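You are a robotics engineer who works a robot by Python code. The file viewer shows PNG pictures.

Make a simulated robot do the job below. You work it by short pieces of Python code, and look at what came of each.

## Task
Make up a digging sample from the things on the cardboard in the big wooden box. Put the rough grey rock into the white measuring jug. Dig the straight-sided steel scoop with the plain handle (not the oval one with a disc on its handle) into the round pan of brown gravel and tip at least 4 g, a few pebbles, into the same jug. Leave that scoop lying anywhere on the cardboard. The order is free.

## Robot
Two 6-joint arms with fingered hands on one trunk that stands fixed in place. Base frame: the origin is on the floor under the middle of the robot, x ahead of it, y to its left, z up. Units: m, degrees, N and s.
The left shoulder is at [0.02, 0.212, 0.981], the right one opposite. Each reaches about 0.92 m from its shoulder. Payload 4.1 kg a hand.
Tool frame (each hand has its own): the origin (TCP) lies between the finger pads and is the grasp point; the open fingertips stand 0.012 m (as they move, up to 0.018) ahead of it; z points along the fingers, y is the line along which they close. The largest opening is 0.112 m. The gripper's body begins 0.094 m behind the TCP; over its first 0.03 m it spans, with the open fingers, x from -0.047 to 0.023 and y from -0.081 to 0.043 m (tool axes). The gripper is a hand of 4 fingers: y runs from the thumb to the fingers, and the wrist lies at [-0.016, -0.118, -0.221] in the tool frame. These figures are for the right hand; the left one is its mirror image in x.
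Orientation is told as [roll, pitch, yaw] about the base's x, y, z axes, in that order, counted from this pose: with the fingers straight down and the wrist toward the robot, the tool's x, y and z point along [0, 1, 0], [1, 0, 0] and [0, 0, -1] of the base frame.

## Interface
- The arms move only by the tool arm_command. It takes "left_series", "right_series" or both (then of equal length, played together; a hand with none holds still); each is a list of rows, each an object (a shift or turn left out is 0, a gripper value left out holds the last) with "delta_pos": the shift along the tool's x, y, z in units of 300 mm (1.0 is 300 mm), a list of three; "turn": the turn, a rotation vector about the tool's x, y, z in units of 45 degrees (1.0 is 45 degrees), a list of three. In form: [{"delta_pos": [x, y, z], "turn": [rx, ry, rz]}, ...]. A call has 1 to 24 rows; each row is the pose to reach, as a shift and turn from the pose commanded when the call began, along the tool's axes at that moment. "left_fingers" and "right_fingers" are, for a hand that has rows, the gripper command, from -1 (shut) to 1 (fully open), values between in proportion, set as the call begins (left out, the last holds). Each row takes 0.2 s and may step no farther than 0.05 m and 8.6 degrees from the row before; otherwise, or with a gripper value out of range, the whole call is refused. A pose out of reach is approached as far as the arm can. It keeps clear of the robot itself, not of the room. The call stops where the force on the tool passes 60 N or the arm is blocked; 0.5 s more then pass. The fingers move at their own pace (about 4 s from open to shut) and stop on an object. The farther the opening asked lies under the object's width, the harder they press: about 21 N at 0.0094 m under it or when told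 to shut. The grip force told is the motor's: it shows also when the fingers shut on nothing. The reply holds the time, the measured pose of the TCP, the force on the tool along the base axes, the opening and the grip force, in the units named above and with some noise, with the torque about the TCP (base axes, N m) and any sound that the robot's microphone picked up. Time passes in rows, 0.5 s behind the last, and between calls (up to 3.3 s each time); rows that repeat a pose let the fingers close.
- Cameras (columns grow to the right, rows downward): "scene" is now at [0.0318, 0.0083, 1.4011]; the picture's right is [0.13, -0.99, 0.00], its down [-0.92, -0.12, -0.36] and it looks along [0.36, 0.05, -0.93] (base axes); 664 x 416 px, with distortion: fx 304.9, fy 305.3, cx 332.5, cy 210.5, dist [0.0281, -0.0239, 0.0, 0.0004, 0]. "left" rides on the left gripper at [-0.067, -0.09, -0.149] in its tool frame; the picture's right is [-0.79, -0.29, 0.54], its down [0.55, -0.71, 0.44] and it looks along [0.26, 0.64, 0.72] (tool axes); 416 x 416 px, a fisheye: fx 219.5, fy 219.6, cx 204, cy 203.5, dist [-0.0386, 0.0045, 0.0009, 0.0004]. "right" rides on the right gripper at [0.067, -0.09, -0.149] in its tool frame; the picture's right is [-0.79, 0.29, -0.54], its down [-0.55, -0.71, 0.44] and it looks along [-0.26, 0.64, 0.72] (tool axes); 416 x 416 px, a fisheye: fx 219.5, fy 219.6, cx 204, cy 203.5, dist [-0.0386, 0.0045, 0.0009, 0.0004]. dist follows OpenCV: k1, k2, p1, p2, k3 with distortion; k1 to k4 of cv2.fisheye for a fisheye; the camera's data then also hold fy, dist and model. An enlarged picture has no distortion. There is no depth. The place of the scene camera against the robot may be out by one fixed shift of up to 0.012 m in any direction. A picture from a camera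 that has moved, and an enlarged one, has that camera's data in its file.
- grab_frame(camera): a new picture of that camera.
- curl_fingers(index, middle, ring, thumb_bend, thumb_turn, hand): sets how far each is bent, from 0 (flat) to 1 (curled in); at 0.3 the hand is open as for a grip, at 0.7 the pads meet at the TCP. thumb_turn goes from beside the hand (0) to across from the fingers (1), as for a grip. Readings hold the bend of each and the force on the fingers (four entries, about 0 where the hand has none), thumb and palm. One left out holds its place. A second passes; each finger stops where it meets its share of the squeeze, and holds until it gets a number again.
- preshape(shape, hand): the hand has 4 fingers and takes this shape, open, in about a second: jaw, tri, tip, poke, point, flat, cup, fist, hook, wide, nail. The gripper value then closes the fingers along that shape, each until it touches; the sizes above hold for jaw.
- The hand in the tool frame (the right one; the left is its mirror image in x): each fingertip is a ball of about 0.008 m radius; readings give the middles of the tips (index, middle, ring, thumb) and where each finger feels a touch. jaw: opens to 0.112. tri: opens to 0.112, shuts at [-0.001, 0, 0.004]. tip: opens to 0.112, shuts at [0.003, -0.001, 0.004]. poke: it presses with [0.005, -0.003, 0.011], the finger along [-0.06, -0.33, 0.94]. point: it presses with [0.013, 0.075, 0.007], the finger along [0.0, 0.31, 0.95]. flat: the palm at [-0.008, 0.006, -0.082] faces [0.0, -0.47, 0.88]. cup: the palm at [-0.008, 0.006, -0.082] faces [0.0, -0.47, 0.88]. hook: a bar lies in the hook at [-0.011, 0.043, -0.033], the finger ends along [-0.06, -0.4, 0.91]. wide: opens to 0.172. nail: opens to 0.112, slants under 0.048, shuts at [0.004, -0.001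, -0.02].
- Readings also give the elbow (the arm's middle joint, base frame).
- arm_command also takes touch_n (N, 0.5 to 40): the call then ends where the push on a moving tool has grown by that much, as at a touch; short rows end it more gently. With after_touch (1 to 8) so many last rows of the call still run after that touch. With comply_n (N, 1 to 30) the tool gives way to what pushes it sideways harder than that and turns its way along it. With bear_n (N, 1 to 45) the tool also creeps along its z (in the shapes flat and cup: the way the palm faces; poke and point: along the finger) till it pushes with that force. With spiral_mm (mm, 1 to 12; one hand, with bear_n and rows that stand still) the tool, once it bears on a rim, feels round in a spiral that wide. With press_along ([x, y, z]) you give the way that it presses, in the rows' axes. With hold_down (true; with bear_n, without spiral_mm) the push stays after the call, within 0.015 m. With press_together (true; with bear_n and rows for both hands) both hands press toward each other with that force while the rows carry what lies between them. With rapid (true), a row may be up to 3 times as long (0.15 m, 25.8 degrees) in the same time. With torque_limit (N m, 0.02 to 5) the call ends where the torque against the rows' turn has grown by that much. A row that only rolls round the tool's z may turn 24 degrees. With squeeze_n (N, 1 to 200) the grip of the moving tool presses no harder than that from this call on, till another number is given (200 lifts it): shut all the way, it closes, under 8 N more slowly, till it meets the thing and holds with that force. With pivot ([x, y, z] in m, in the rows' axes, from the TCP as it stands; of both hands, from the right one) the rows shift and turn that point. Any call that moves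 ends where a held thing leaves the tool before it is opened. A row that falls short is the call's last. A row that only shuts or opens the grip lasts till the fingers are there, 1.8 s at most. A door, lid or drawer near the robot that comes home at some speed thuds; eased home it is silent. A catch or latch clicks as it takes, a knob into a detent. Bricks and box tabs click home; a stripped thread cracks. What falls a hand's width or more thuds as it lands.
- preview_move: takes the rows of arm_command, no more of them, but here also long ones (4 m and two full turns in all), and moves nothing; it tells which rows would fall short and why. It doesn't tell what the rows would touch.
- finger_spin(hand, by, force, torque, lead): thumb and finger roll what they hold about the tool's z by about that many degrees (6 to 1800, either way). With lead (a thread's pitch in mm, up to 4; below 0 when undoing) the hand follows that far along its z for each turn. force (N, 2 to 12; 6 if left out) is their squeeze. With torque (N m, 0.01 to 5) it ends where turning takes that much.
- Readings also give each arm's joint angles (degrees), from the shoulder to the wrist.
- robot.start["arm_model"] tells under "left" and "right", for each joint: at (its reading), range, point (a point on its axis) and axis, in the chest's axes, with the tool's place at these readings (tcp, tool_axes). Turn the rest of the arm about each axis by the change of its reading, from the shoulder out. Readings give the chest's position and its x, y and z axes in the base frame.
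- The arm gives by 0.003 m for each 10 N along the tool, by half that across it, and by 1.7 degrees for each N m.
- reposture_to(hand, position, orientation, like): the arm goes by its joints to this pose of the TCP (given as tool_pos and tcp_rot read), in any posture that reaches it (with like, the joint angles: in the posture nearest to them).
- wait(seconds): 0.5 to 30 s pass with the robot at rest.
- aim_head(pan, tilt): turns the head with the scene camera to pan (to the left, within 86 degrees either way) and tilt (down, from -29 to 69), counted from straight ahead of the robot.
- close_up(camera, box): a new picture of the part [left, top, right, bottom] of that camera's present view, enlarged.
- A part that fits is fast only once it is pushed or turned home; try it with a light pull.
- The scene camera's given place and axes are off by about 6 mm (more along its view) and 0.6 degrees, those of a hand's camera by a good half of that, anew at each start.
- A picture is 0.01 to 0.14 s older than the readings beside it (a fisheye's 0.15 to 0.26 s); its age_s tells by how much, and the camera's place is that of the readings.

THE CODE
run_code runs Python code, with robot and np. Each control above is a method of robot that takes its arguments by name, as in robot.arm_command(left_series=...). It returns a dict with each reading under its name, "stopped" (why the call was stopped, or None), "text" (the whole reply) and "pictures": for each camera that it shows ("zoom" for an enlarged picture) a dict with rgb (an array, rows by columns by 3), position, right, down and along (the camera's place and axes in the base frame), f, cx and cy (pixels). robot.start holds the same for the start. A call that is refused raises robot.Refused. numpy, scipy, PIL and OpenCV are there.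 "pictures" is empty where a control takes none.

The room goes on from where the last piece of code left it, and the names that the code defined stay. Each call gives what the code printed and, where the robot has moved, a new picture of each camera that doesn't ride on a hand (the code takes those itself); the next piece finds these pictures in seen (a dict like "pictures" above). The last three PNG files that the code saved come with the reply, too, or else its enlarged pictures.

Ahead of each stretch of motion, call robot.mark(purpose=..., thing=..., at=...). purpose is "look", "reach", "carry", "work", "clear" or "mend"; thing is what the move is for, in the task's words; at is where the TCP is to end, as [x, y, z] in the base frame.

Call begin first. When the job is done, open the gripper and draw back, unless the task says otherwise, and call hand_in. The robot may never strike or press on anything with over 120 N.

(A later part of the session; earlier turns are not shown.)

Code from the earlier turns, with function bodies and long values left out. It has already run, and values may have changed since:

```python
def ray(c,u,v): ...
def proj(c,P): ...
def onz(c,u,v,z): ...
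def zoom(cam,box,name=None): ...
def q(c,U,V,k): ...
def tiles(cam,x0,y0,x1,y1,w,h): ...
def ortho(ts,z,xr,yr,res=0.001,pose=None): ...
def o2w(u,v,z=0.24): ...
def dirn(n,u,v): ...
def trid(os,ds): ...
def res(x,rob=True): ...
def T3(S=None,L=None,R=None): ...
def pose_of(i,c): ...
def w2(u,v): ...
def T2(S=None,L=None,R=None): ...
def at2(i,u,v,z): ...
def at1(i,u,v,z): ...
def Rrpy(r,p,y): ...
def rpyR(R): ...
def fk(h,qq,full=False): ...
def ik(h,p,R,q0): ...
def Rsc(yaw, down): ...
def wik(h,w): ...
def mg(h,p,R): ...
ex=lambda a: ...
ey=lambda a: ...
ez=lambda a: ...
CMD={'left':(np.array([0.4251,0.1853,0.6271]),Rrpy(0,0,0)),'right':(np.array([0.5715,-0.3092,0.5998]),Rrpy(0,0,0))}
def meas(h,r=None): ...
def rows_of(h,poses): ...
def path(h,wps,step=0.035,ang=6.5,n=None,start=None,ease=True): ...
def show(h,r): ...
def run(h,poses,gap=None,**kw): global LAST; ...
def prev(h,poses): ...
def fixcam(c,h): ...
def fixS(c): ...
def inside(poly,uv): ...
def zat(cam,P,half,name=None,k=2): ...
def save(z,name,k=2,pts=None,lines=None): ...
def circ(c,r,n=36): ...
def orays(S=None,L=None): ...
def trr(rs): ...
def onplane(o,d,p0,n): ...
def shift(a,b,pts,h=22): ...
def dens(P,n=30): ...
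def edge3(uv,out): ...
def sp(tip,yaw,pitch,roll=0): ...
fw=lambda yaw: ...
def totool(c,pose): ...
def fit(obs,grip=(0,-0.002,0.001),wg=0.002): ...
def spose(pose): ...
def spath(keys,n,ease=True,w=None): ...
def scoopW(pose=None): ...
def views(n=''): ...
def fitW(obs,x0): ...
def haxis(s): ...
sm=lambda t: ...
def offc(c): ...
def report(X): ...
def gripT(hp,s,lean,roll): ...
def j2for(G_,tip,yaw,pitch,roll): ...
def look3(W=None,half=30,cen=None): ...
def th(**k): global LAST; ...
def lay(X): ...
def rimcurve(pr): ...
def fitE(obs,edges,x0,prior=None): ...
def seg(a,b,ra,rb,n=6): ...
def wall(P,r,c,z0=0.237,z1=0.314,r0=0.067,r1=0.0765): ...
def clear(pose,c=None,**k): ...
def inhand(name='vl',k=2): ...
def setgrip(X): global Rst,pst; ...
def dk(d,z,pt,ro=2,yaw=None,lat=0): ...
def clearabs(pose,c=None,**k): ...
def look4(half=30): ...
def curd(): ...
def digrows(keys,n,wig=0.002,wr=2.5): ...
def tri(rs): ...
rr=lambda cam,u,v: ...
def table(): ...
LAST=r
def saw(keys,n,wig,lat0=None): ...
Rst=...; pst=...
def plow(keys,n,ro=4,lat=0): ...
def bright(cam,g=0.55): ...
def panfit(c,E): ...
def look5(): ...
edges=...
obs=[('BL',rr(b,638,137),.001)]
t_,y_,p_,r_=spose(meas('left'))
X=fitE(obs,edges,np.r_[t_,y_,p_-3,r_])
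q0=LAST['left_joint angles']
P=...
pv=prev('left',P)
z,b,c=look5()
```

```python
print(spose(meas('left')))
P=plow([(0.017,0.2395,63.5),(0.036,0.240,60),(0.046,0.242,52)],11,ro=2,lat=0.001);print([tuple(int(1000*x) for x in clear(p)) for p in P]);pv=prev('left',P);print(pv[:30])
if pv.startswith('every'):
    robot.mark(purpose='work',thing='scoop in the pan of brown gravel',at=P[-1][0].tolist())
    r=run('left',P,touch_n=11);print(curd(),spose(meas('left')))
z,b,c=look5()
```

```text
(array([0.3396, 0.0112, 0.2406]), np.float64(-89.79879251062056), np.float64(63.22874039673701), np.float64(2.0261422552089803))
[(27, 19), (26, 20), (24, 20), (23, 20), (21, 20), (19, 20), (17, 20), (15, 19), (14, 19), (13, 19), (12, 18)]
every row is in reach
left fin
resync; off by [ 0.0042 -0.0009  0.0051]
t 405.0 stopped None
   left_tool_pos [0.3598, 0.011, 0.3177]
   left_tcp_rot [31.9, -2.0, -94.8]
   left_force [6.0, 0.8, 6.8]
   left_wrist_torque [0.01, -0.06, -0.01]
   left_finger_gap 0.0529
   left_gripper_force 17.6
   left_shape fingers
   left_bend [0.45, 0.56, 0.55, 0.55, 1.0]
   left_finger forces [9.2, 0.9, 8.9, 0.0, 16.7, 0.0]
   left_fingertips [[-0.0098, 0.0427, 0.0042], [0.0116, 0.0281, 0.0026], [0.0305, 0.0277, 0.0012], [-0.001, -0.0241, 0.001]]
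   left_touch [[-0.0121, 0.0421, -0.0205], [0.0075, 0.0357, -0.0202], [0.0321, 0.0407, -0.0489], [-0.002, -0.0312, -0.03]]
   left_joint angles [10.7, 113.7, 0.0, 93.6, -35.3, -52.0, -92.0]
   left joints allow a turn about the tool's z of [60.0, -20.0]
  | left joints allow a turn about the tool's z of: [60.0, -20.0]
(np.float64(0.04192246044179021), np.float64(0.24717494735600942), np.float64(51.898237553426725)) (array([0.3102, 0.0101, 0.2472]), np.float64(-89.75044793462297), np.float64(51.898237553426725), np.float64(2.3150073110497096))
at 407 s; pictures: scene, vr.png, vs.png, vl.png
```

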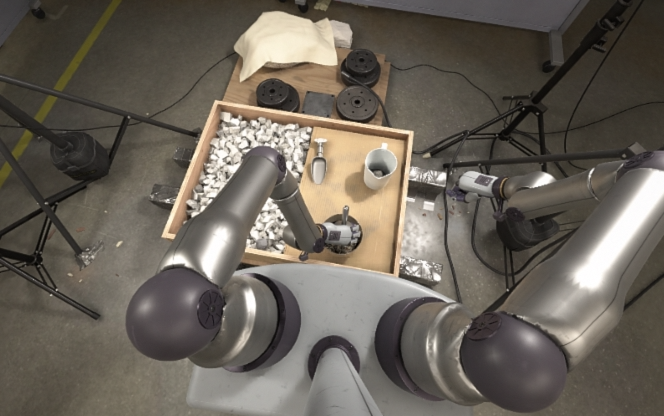

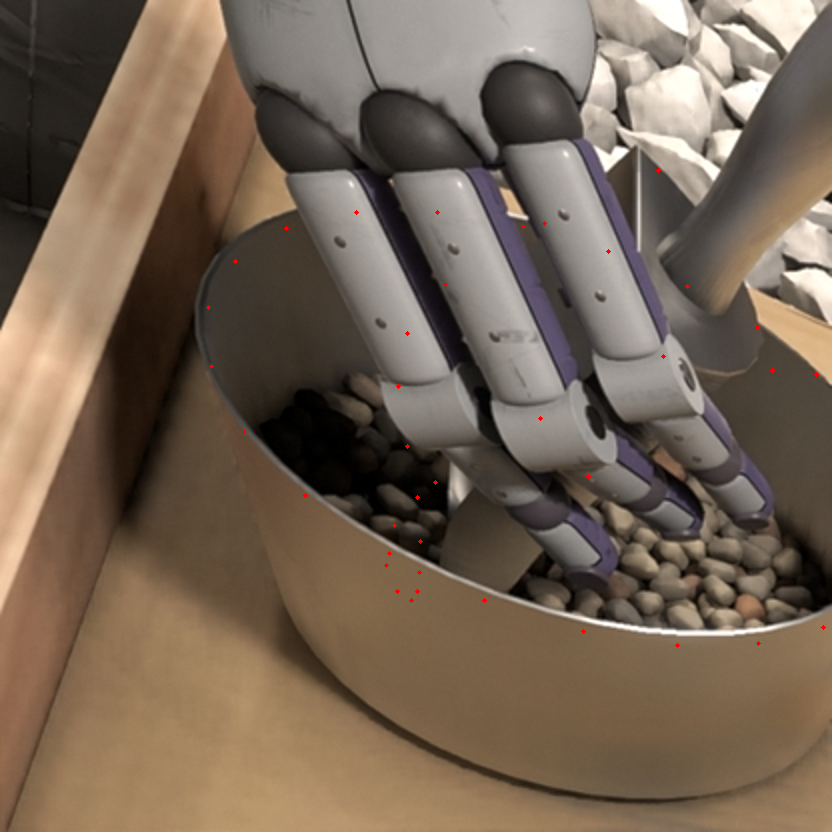

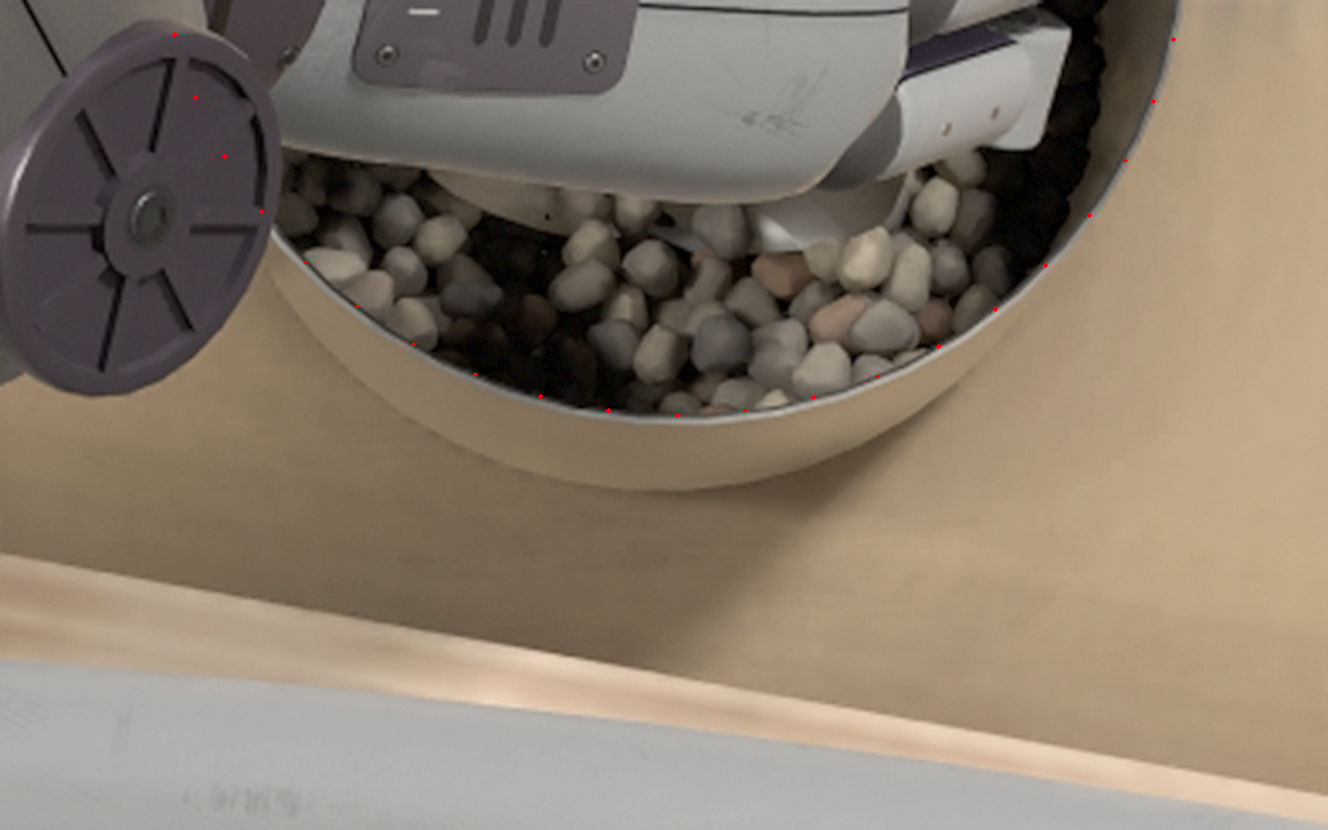

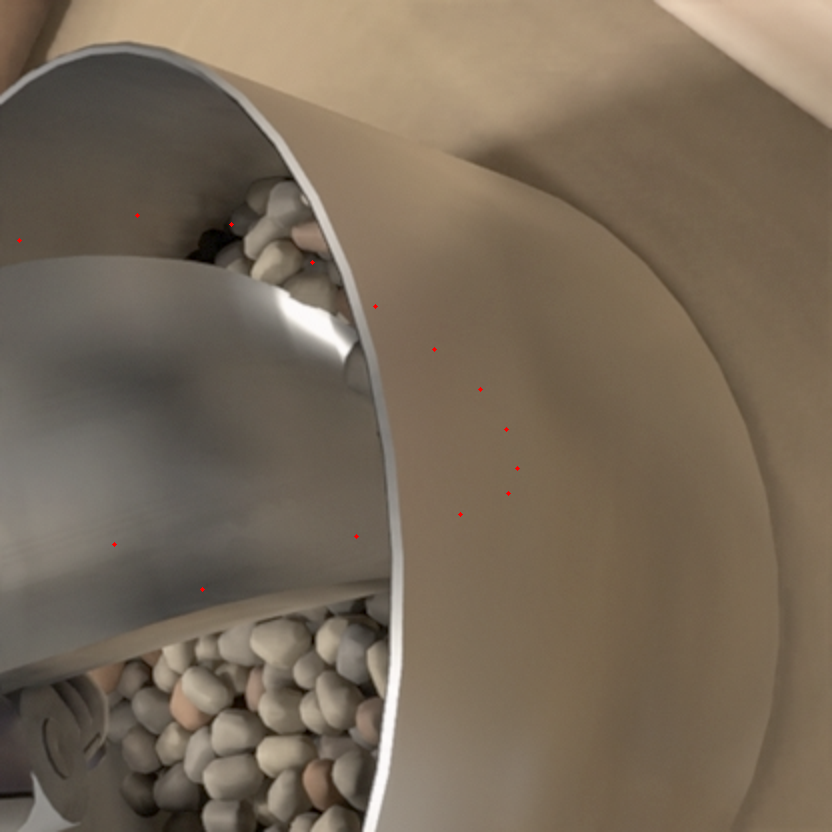

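```python
CMD['left']=P[-1]
def runk(h,P,**k):
    r=run(h,P,**k)
    if not r['stopped']: CMD[h]=P[-1]
    return r
P=[sp(*dk(d,zz,pt,ro=2,lat=l)) for d,zz,pt,l in [(0.046,0.246,52,0.003),(0.047,0.2485,51.5,-0.002),(0.050,0.249,51,0.004),(0.053,0.249,50.5,-0.002),(0.056,0.249,50,0.004),(0.059,0.2495,49,-0.002),(0.062,0.250,48,0.001)]]
print([tuple(int(1000*x) for x in clear(p)) for p in P]);pv=prev('left',P);print(pv[:30])
if pv.startswith('every'):
    robot.mark(purpose='work',thing='scoop in the pan of brown gravel',at=P[-1][0].tolist())
    r=runk('left',P,touch_n=12);print(curd(),spose(meas('left')))
z,b,c=look5()
```

```text
[(11, 22), (11, 19), (8, 22), (7, 18), (4, 20), (3, 17), (2, 19)]
every row is in reach
left fin
t 413.1 stopped None
   left_tool_pos [0.3454, 0.0116, 0.3193]
   left_tcp_rot [27.6, -2.4, -94.9]
   left_force [3.6, 0.4, 1.6]
   left_wrist_torque [0.0, -0.03, -0.06]
   left_finger_gap 0.0533
   left_gripper_force 14.4
   left_shape fingers
   left_bend [0.45, 0.56, 0.56, 0.55, 1.0]
   left_finger forces [8.1, 0.7, 6.2, 0.0, 14.4, 0.0]
   left_fingertips [[-0.0098, 0.0427, 0.0042], [0.0116, 0.0281, 0.0026], [0.0305, 0.0277, 0.0012], [-0.0026, -0.0244, 0.0021]]
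   left_touch [[-0.0112, 0.0422, -0.0218], [0.0081, 0.0359, -0.0202], [0.0321, 0.0396, -0.0485], [-0.0029, -0.0316, -0.0298]]
   left_joint angles [10.1, 112.4, 0.0, 95.7, -35.0, -49.2, -89.1]
   left joints allow a turn about the tool's z of [60.0, -20.0]
  | left joints allow a turn about the tool's z of: [60.0, -20.0]
(np.float64(0.062), np.float64(0.24999999999999997), np.float64(48.000000000000014)) (array([0.2906, 0.0109, 0.2527]), np.float64(-89.98586477120752), np.float64(47.58291216477388), np.float64(2.2760778682546303))
at 416 s; pictures: scene, vr.png, vs.png, vl.png
```

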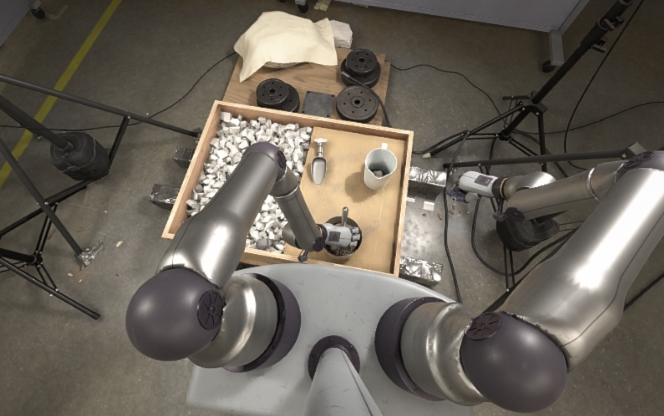

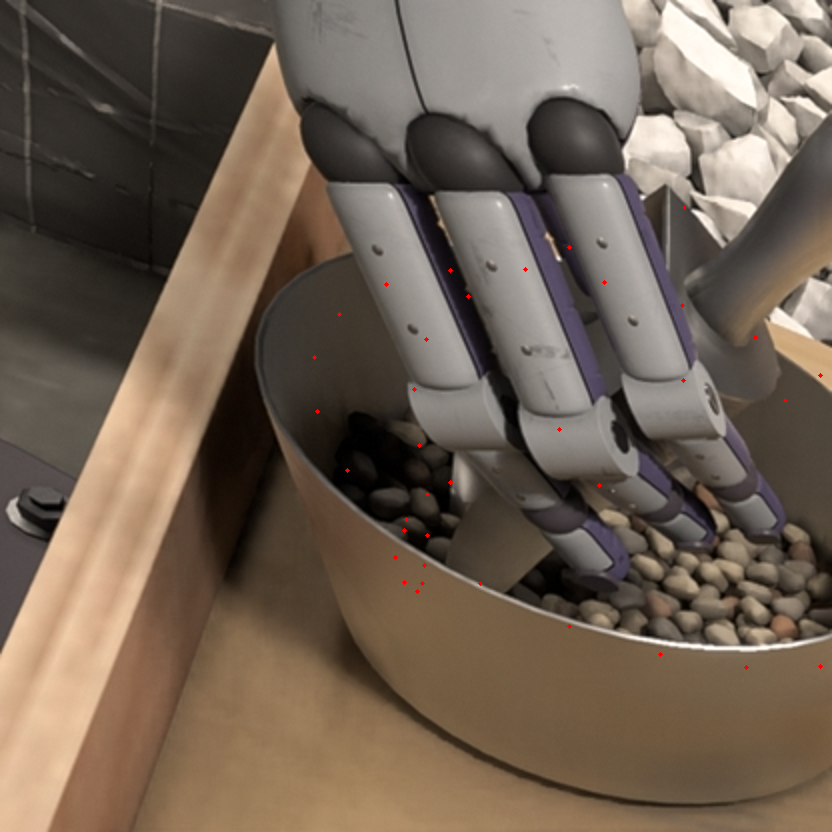

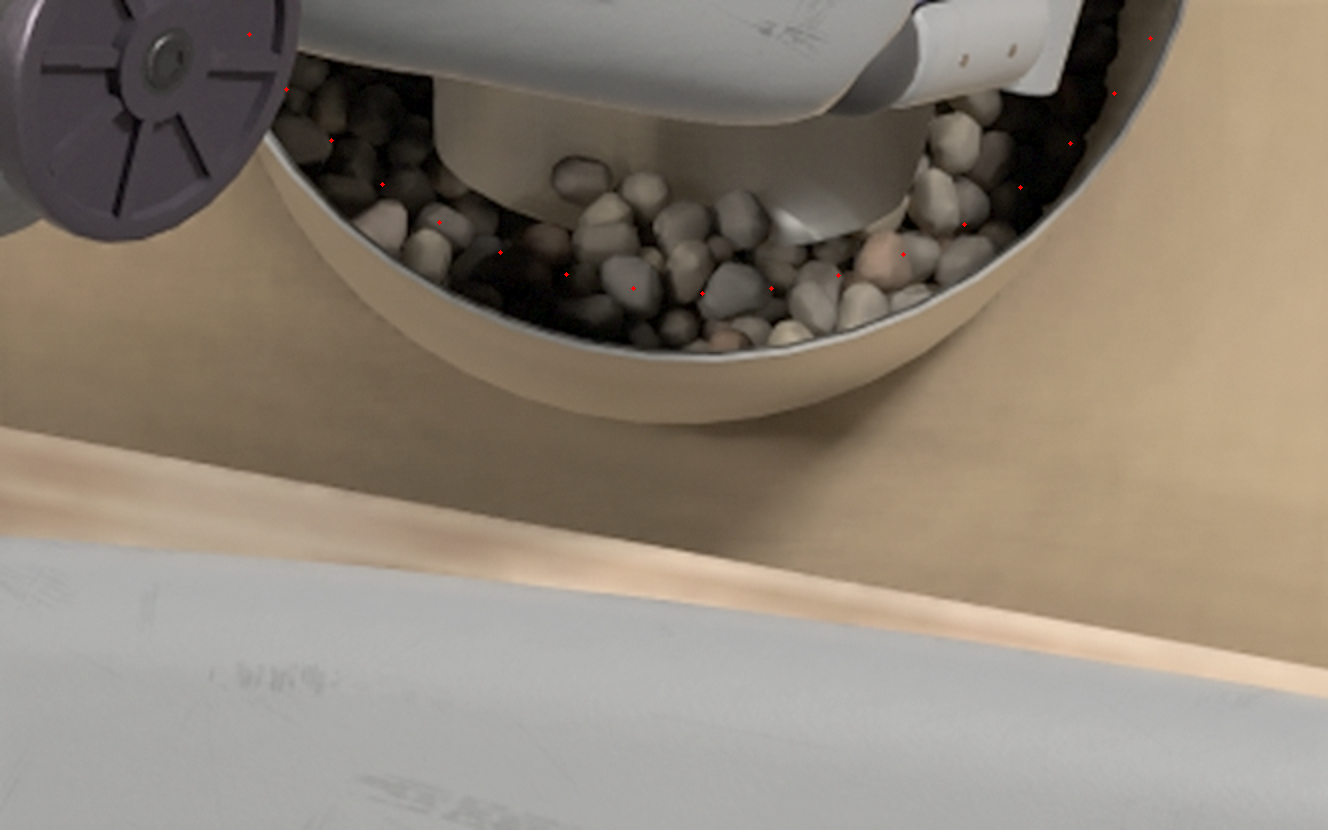

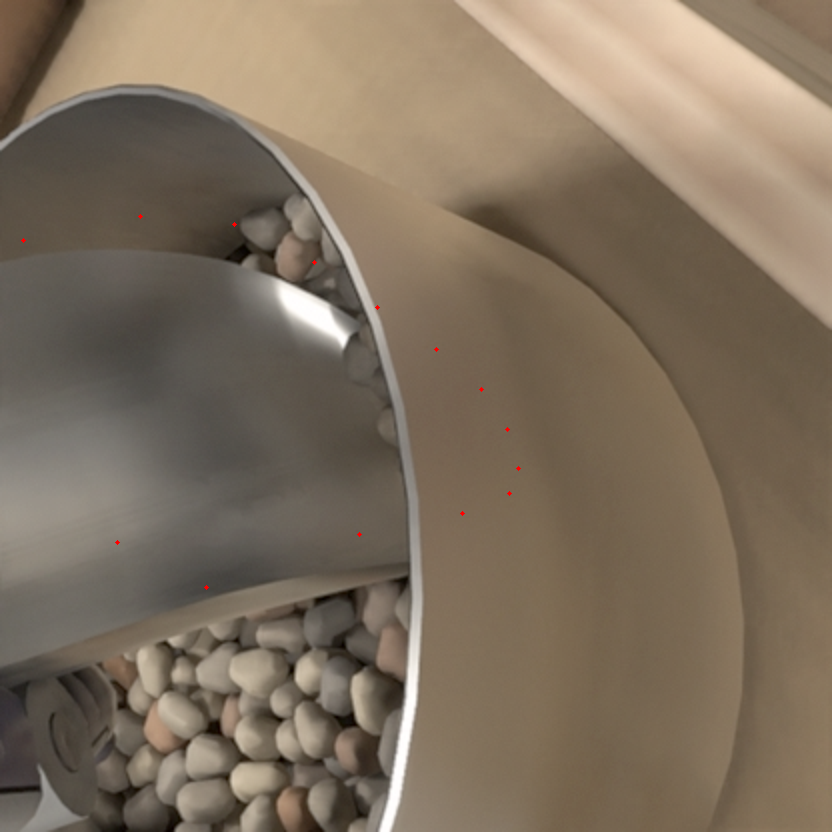

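```python
pc=panfit(c,[(270,140),(350,232),(450,300),(570,343),(700,358),(820,345),(920,310),(1010,255),(1100,170),(1160,75)])
P=[sp(*dk(d,zz,pt,ro=2,lat=l)) for d,zz,pt,l in [(0.063,0.2525,47,0.003),(0.0655,0.2545,45.5,-0.001),(0.068,0.256,44,0.003),(0.0705,0.2575,42,-0.001),(0.073,0.259,40,0.001)]]
print([tuple(int(1000*x) for x in clear(p,c=pc)) for p in P]);pv=prev('left',P);print(pv[:30])
if pv.startswith('every'):
    robot.mark(purpose='work',thing='scoop in the pan of brown gravel',at=P[-1][0].tolist())
    r=runk('left',P,touch_n=8);print(curd(),spose(meas('left')))
z,b,c=look5()
```

```text
pan [0.3421 0.0119] [0.3521 0.0122 0.    ] [-0.0003  0.0002  0.0002 -0.0001 -0.0001  0.0001  0.     -0.0001  0.      0.    ]
[(9, 23), (8, 20), (7, 23), (6, 19), (5, 21)]
every row is in reach
left fin
t 420.4 stopped None
   left_tool_pos [0.3426, 0.0106, 0.3198]
   left_tcp_rot [19.6, -2.9, -94.7]
   left_force [1.8, -0.6, -1.1]
   left_wrist_torque [0.0, -0.13, -0.03]
   left_finger_gap 0.0534
   left_gripper_force 14.7
   left_shape fingers
   left_bend [0.45, 0.56, 0.56, 0.55, 1.0]
   left_finger forces [8.4, 0.7, 6.2, 0.1, 14.8, 0.0]
   left_fingertips [[-0.0098, 0.0427, 0.0042], [0.0116, 0.0281, 0.0026], [0.0305, 0.0277, 0.0012], [-0.0026, -0.0244, 0.0021]]
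   left_touch [[-0.0126, 0.0417, -0.0218], [0.0082, 0.0362, -0.0204], [0.0319, 0.0404, -0.0491], [-0.0031, -0.0318, -0.0307]]
   left_joint angles [8.8, 110.2, 0.0, 94.6, -37.7, -41.1, -79.6]
   left joints allow a turn about the tool's z of [60.0, -40.0]
  | left joints allow a turn about the tool's z of: [60.0, -40.0]
(np.float64(0.07300000000000001), np.float64(0.259), np.float64(40.00000000000001)) (array([0.2791, 0.0102, 0.2615]), np.float64(-90.30052881144957), np.float64(39.57729821745812), np.float64(2.4847182684093023))
at 423 s; pictures: scene, vr.png, vs.png, vl.png
```

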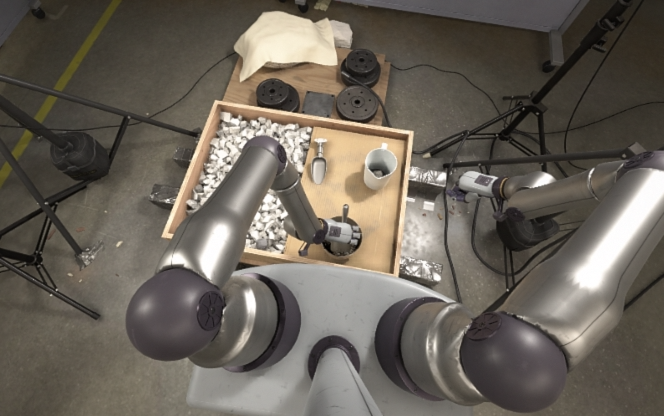

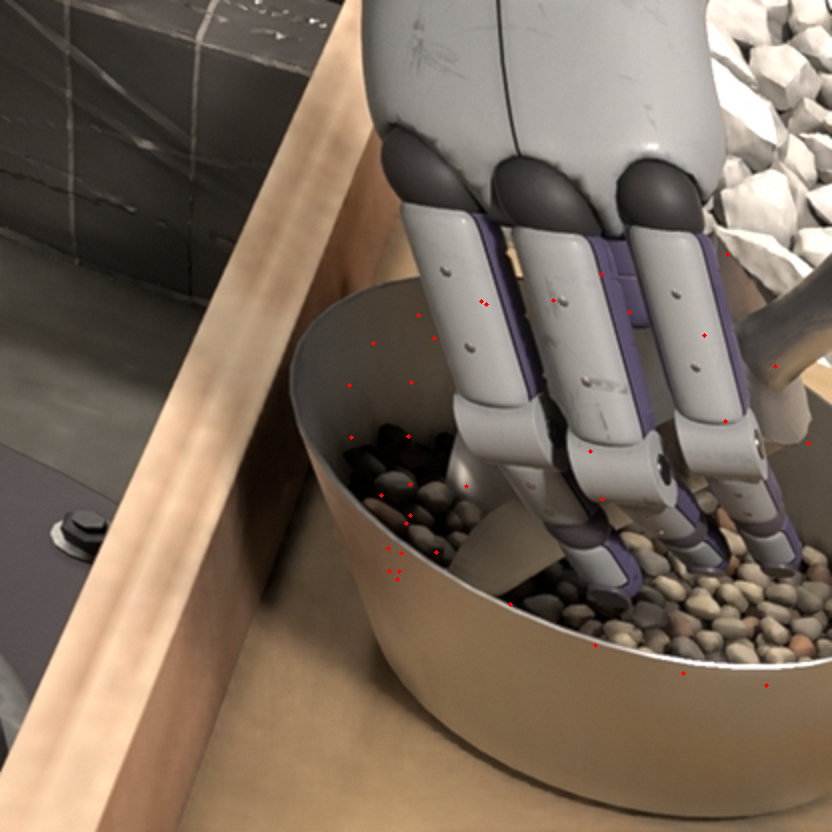

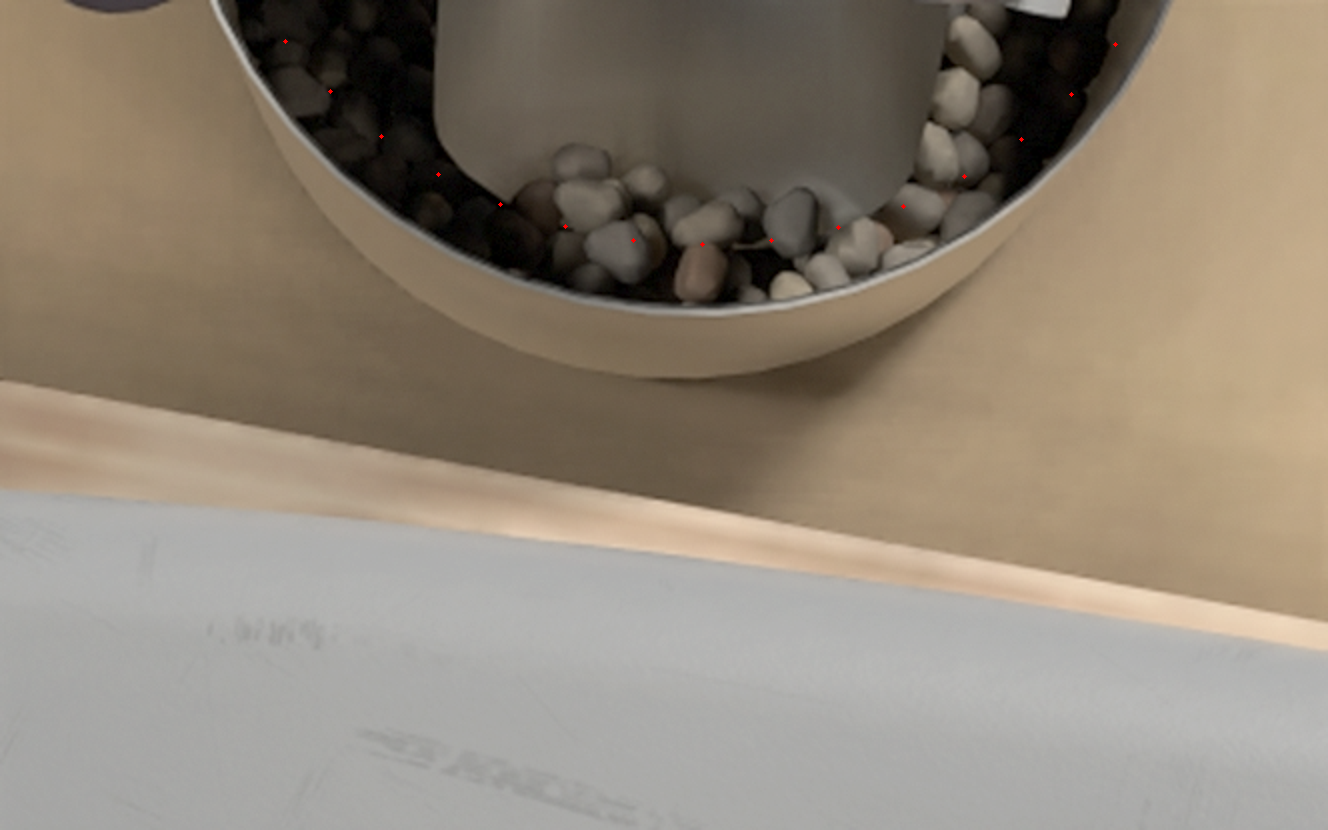

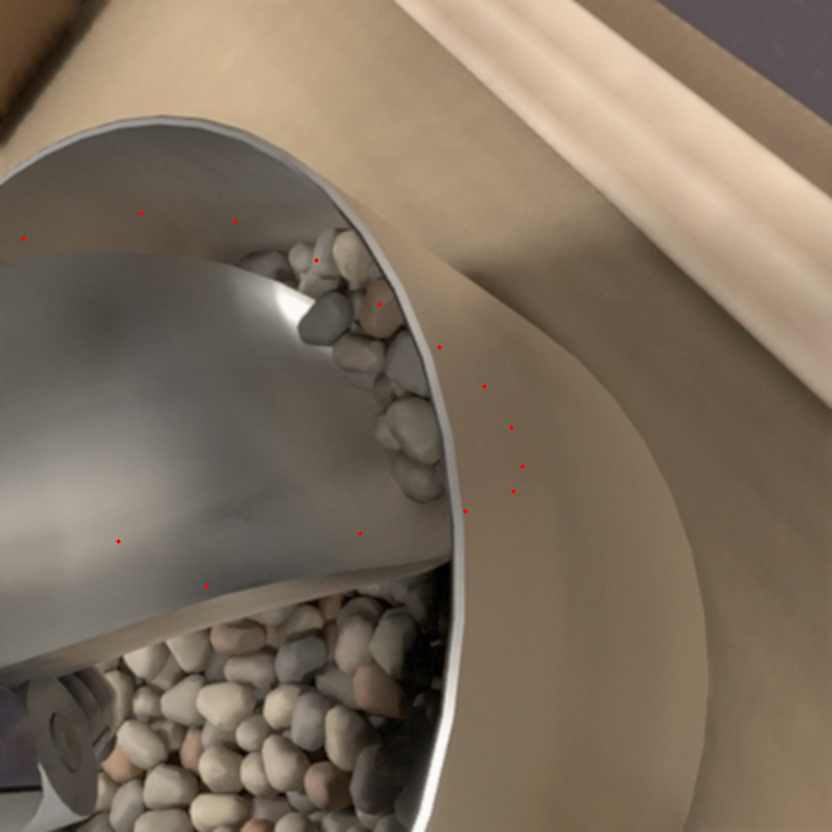

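```python
pc=panfit(c,[(222,15),(270,100),(350,187),(450,255),(570,297),(700,312),(820,299),(920,264),(1010,210),(1100,122),(1160,28)])
panA=np.array([*pc,0])
edges=[rr(z,*e) for e in [(10,265),(100,251),(190,256),(270,277),(300,291),(440,560),(350,571),(250,590),(150,618),(60,650)]]
edges+=[rr(c,*e) for e in [(437,20),(434,110),(455,165),(500,198),(835,230),(890,200),(918,140),(942,40)]]+[rr(b,*e) for e in [(458,435),(446,478),(520,500),(480,525),(455,560)]]
obs=[('BL',rr(b,712,235),.002)]
t_,y_,p_,r_=spose(meas('left'));print(t_,y_,p_,r_)
X=fitE(obs,edges,np.r_[t_+[0.012,0,-0.005],y_,p_+8,r_]);report(X);setgrip(X)
print(spose(CMD['left']),curd())
W=scoopW();save(bright(z,.7),'vl',2,W);save(b,'vr',2,W);save(bright(c,.7),'vs',2,W)
for zz in [0.26,0.27,0.28,0.29,0.30,0.32,0.34]:
    print(zz,[(pt,)+tuple(int(1000*x) for x in clear(sp(*dk(0.055,zz,pt,ro=4)))) for pt in [40,35,30,25,20,15,10,5,0]])
```

```text
pan [0.3418 0.012 ] [0.3521 0.0122 0.    ] [-0.0003  0.      0.0002  0.0003 -0.0001 -0.0002  0.0001  0.      0.     -0.0001 -0.    ]
[0.2791 0.0102 0.2615] -90.30052881144957 39.57729821745812 2.4847182684093023
[  0.2901   0.0117   0.2534 -92.8977  46.5289   5.3395] rms 0.6400759574790005 1.8049506731535185
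BL [0.3548 0.0404 0.3732] tool [ 0.0276 -0.0279 -0.0484]
BR [ 0.3563 -0.0294  0.3692] tool [ 0.0318  0.0412 -0.0389]
tip [0.2901 0.0117 0.2534] tool [-0.0717 -0.0001  0.0451]
grip [0.3818 0.0056 0.3831] tool [ 0.0584  0.005  -0.0462]
ball [0.4145 0.0039 0.423 ] tool [ 0.1026  0.006  -0.0728]
dent [0.2907 0.0115 0.2555] tool [-0.0704  0.0001  0.0433]
[[ 0.8913  0.0548  0.4501]
 [ 0.0151  0.9885 -0.1502]
 [-0.4532  0.1407  0.8803]]
pst [ 0.0843 -0.0023 -0.0074] Rst [ -8.6855 -26.9629   1.1845]
(array([0.2901, 0.0126, 0.251 ]), np.float64(-92.5319857655486), np.float64(46.96788278609269), np.float64(4.824084277164606)) (np.float64(0.05164936638847806), np.float64(0.25096558812664094), np.float64(46.96788278609269))
0.26 [(40, 12, 20), (35, 13, 17), (30, 14, 11), (25, 13, 4), (20, 5, -3), (15, -6, -10), (10, -32, -18), (5, -81, -22), (0, -86, -28)]
0.27 [(40, 13, 26), (35, 15, 22), (30, 16, 14), (25, 16, 7), (20, 9, 1), (15, 2, -6), (10, -7, -14), (5, -51, -21), (0, -85, -26)]
0.28 [(40, 14, 31), (35, 16, 28), (30, 17, 20), (25, 17, 11), (20, 14, 5), (15, 6, -1), (10, 0, -9), (5, -11, -16), (0, -74, -24)]
0.29 [(40, 15, 37), (35, 17, 33), (30, 18, 27), (25, 18, 18), (20, 18, 9), (15, 11, 3), (10, 3, -3), (5, -1, -8), (0, -23, -18)]
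0.3 [(40, 17, 44), (35, 19, 39), (30, 19, 34), (25, 19, 26), (20, 19, 17), (15, 19, 8), (10, 9, 2), (5, 1, -4), (0, -3, -9)]
0.32 [(40, 22, 61), (35, 22, 55), (30, 22, 49), (25, 22, 44), (20, 22, 35), (15, 22, 25), (10, 22, 15), (5, 17, 7), (0, 6, 0)]
0.34 [(40, 33, 78), (35, 33, 73), (30, 33, 67), (25, 33, 61), (20, 33, 54), (15, 33, 44), (10, 33, 34), (5, 33, 25), (0, 26, 15)]
at 423 s; pictures: vl.png, vr.png, vs.png
```

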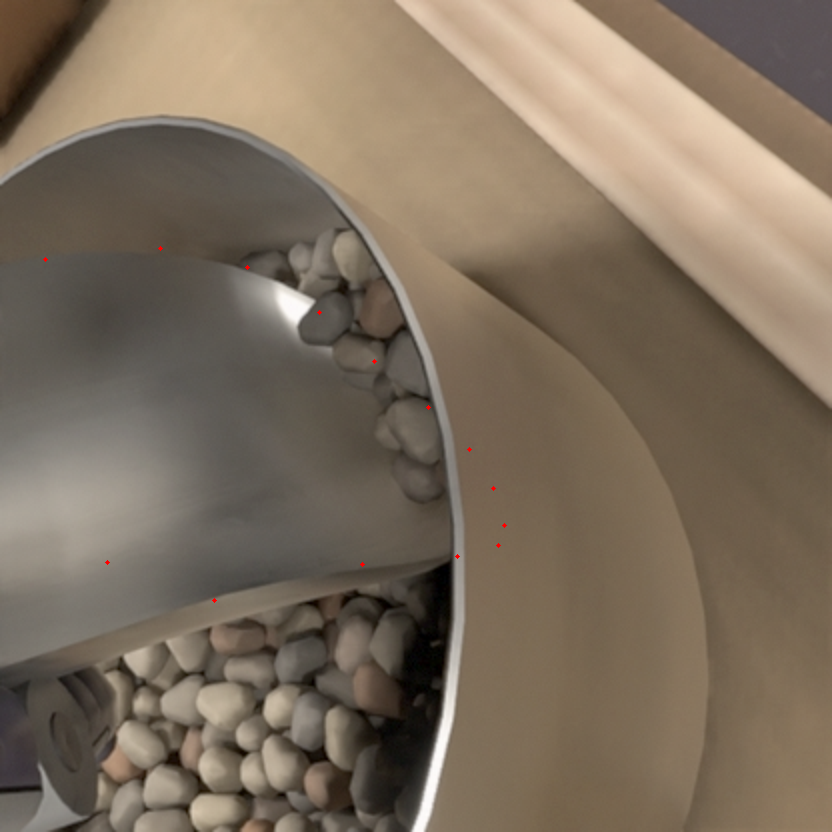

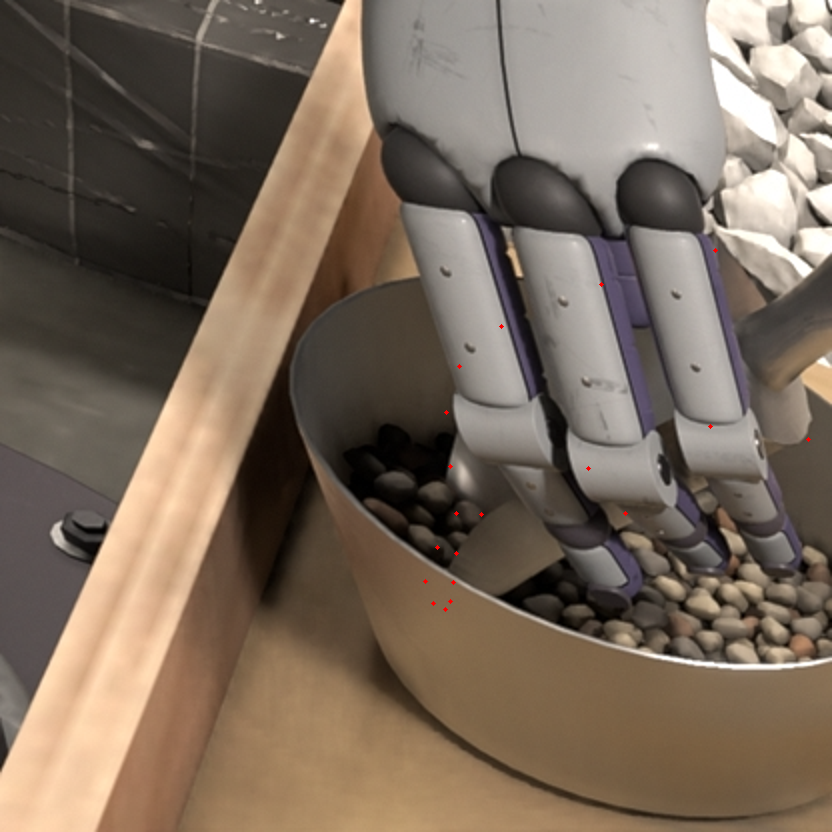

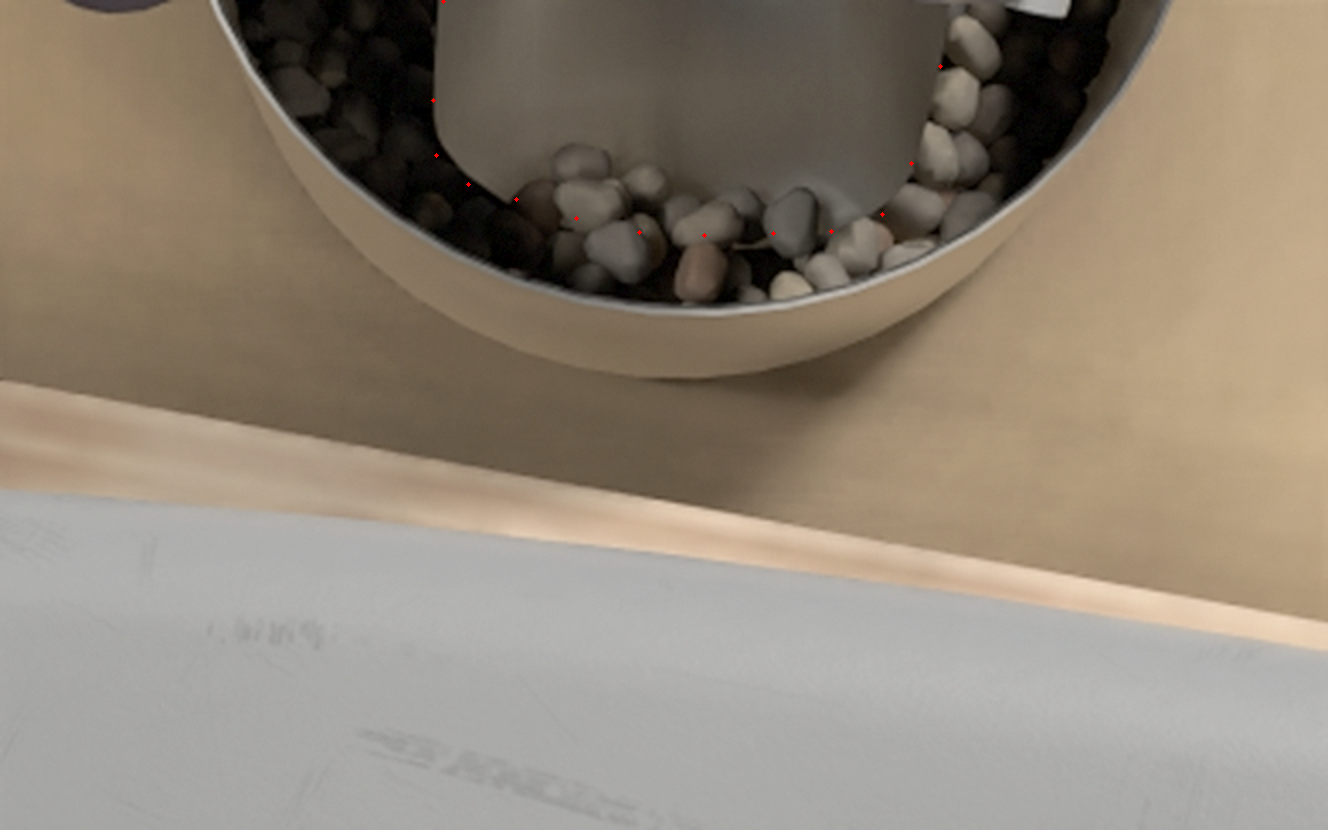

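```python
YD=-92
P=plow([(0.057,0.254,39),(0.062,0.260,32),(0.0645,0.272,26),(0.064,0.29,21)],12,ro=4.5,lat=0.001);print([tuple(int(1000*x) for x in clear(p)) for p in P]);pv=prev('left',P);print(pv[:30])
qq=LAST['left_joint angles']
for p_ in P[1::2]:
    qq,e=ik('left',*p_,qq);print(qq,e)
if pv.startswith('every'):
    robot.mark(purpose='work',thing='scoop in the pan of brown gravel',at=P[-1][0].tolist())
    r=runk('left',P,touch_n=8);print(curd(),spose(meas('left')))
z,b,c=look5()
```

```text
[(11, 19), (10, 18), (9, 18), (8, 17), (7, 17), (6, 16), (6, 16), (7, 16), (7, 15), (8, 15), (8, 16), (9, 16)]
every row is in reach
left fin
[  9.4 109.7   0.   90.9 -44.9 -33.  -67.8] 0.0
[ 10.  109.3   0.   87.9 -54.7 -26.5 -54.4] 0.0
[ 10.9 108.9   0.   86.  -65.1 -22.7 -42.1] 0.0
[ 11.9 108.5   0.   84.8 -75.3 -20.5 -30.8] 0.0
[ 13.  108.1   0.   83.6 -85.7 -19.2 -19.8] 0.0
[ 13.8 107.5   0.   83.  -94.2 -18.7 -10.9] 0.0
t 429.4 stopped None
   left_tool_pos [0.3559, 0.0127, 0.3297]
   left_tcp_rot [-6.8, -4.1, -92.2]
   left_force [-0.3, -0.6, -0.4]
   left_wrist_torque [0.02, -0.02, 0.0]
   left_finger_gap 0.0533
   left_gripper_force 13.7
   left_shape fingers
   left_bend [0.45, 0.56, 0.56, 0.55, 1.0]
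   left_finger forces [8.3, 0.7, 5.0, 0.0, 13.8, 0.1]
   left_fingertips [[-0.0097, 0.0438, 0.0044], [0.0116, 0.0281, 0.0026], [0.0314, 0.0273, 0.0016], [-0.0033, -0.0238, 0.0022]]
   left_touch [[-0.0127, 0.0416, -0.0226], [0.0083, 0.0354, -0.0202], [0.0317, 0.0392, -0.0477], [-0.0034, -0.0308, -0.0297]]
   left_joint angles [14.1, 107.3, 0.0, 82.7, -96.9, -18.6, -7.7]
   left joints allow a turn about the tool's z of [0.0, 0.0]
  | left joints allow a turn about the tool's z of: [0.0, 0.0]
(np.float64(0.06399999999999997), np.float64(0.29), np.float64(20.999999999999993)) (array([0.2793, 0.0132, 0.2935]), np.float64(-91.61661241198762), np.float64(20.159330327144172), np.float64(4.592179382189983))
at 432 s; pictures: scene, vr.png, vs.png, vl.png
```

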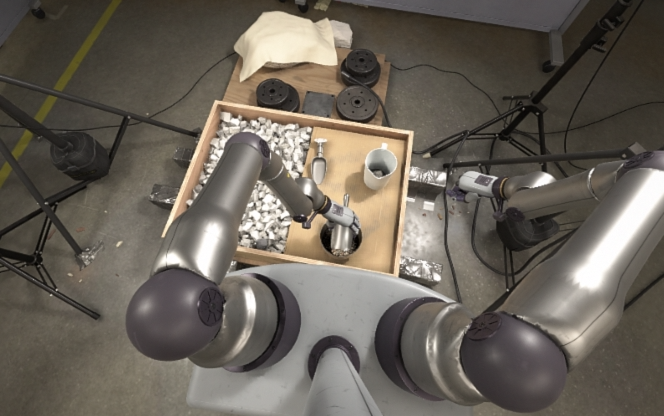

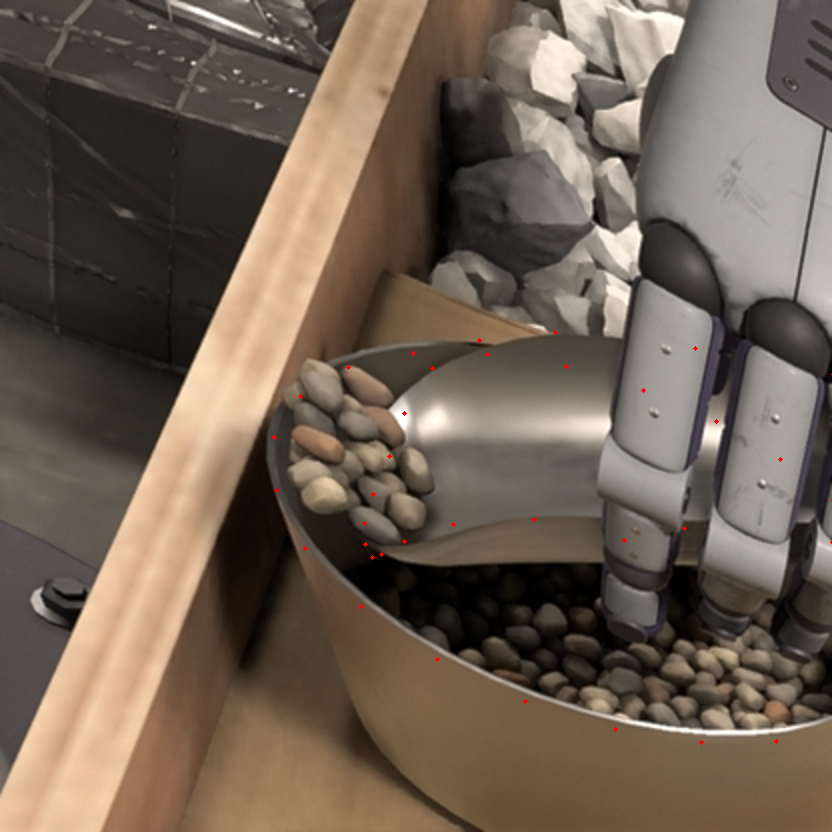

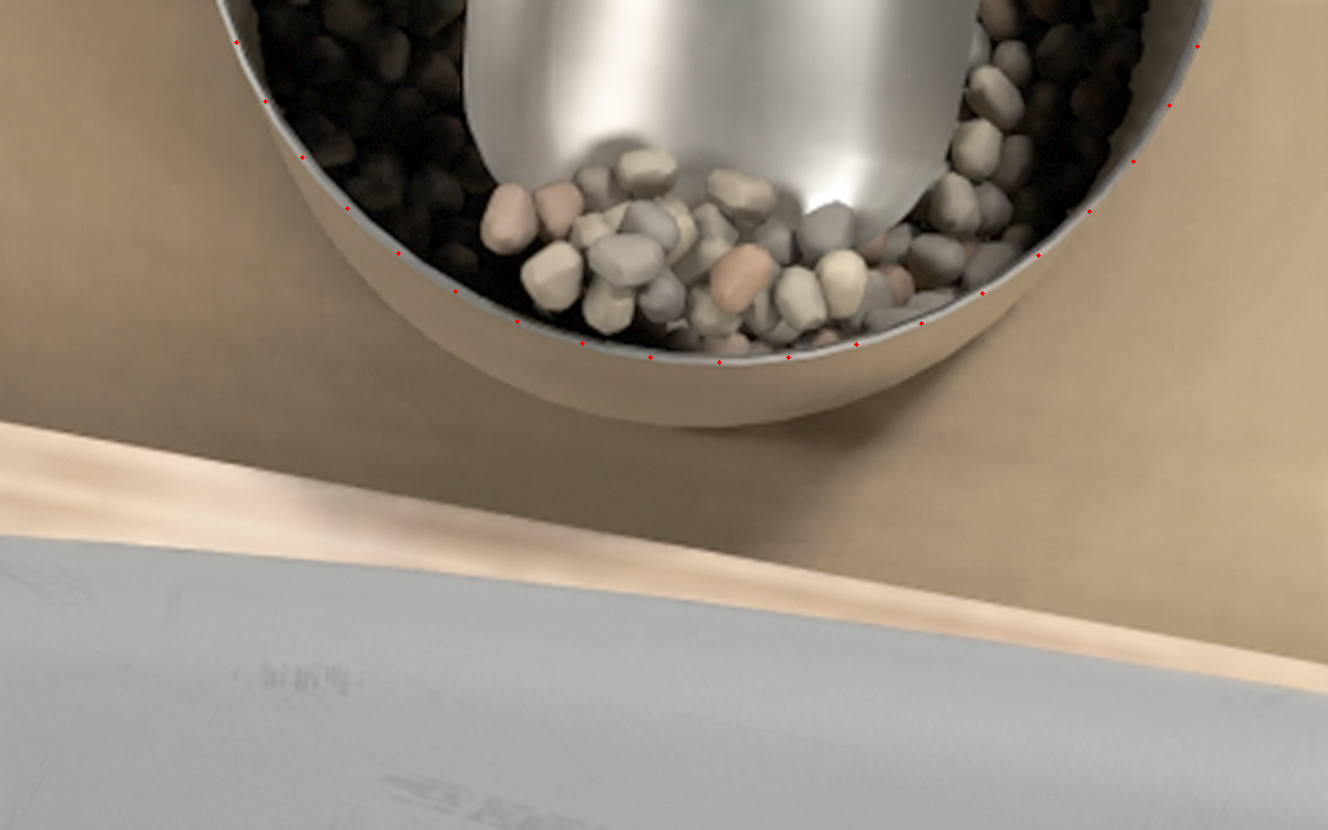

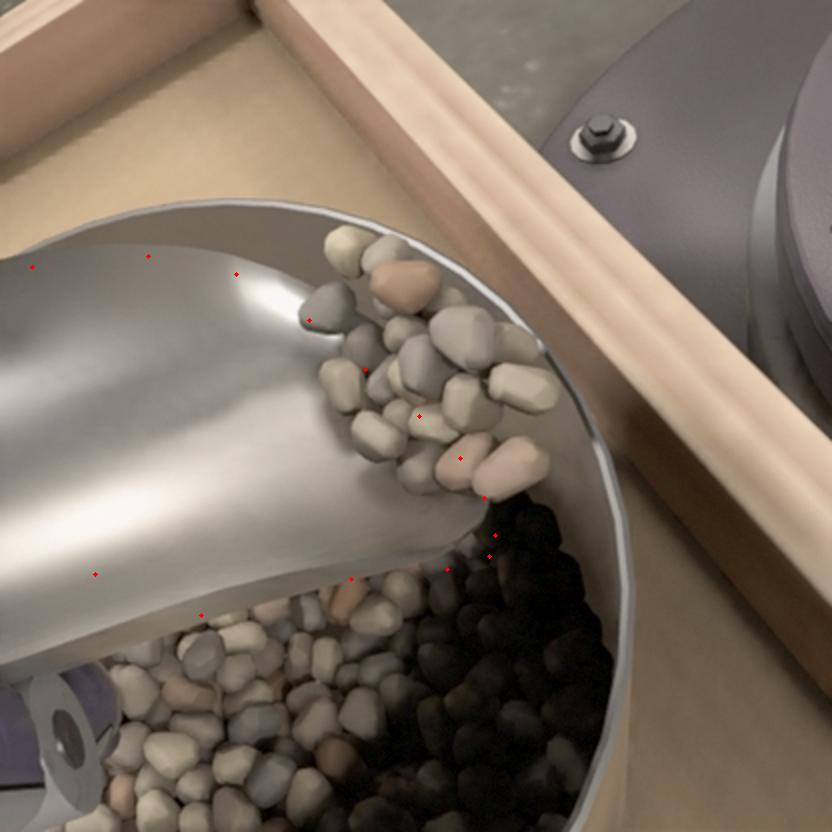

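```python
K=[(0.0625,0.2895,20.3),(0.060,0.2895,19.7),(0.057,0.290,19.5),(0.053,0.292,19.5),(0.048,0.296,19.3),(0.043,0.302,18.7),(0.038,0.309,17),(0.034,0.317,14.5),(0.031,0.325,11.5),(0.029,0.333,8.5),(0.028,0.339,6),(0.028,0.342,5)]
P=[sp(*dk(*k,ro=4.5,lat=0.001)) for k in K];print([tuple(int(1000*x) for x in clear(p)) for p in P]);pv=prev('left',P);print(pv[:30])
qq=LAST['left_joint angles']
for p_ in P[1::2]:
    qq,e=ik('left',*p_,qq);print(qq,e)
if pv.startswith('every') and min(min(clear(p)) for p in P)>0.005:
    robot.mark(purpose='work',thing='scoop in the pan of brown gravel',at=P[-1][0].tolist())
    r=runk('left',P,touch_n=6);print(curd(),spose(meas('left')))
z,b,c=look5()
```

```text
[(10, 14), (13, 12), (16, 9), (20, 8), (24, 8), (26, 12), (28, 16), (30, 20), (32, 23), (34, 26), (35, 27), (36, 28)]
every row is in reach
left fin
[  15.6  108.5    0.    79.2 -107.3  -18.9    1.6] 0.0
[  16.   108.6    0.    77.2 -113.4  -19.5    7.6] 0.0
[  16.3  108.     0.    74.8 -122.5  -21.1   17.3] 0.0
[  17.2  109.5    0.    64.2 -144.1  -29.1   41.5] 0.0
[  16.9  113.2    0.    49.6 -156.3  -42.1   58.8] 0.0
[  16.6  116.4    0.    39.9 -160.1  -50.5   65.7] 0.0
t 439.0 stopped None
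   left_tool_pos [0.396, 0.0113, 0.3571]
   left_tcp_rot [-22.9, -4.2, -91.4]
   left_force [0.0, -0.1, -1.6]
   left_wrist_torque [0.02, 0.02, 0.01]
   left_finger_gap 0.0533
   left_gripper_force 13.8
   left_shape fingers
   left_bend [0.45, 0.56, 0.56, 0.55, 1.0]
   left_finger forces [8.4, 0.7, 4.9, 0.0, 13.8, 0.0]
   left_fingertips [[-0.0097, 0.0438, 0.0044], [0.0116, 0.0281, 0.0026], [0.0314, 0.0273, 0.0016], [-0.0033, -0.0238, 0.0022]]
   left_touch [[-0.0116, 0.0417, -0.0226], [0.0078, 0.0364, -0.0199], [0.0318, 0.0393, -0.0469], [-0.0024, -0.0314, -0.0307]]
   left_joint angles [16.6, 117.2, 0.0, 37.7, -160.7, -52.5, 67.3]
   left joints allow a turn about the tool's z of [0.0, -20.0]
  | left joints allow a turn about the tool's z of: [0.0, -20.0]
(np.float64(0.027999999999999907), np.float64(0.342), np.float64(5.000000000000007)) (array([0.3124, 0.0125, 0.3435]), np.float64(-91.96838383024692), np.float64(4.101804231838692), np.float64(4.493046830630343))
at 442 s; pictures: scene, vr.png, vs.png, vl.png
```

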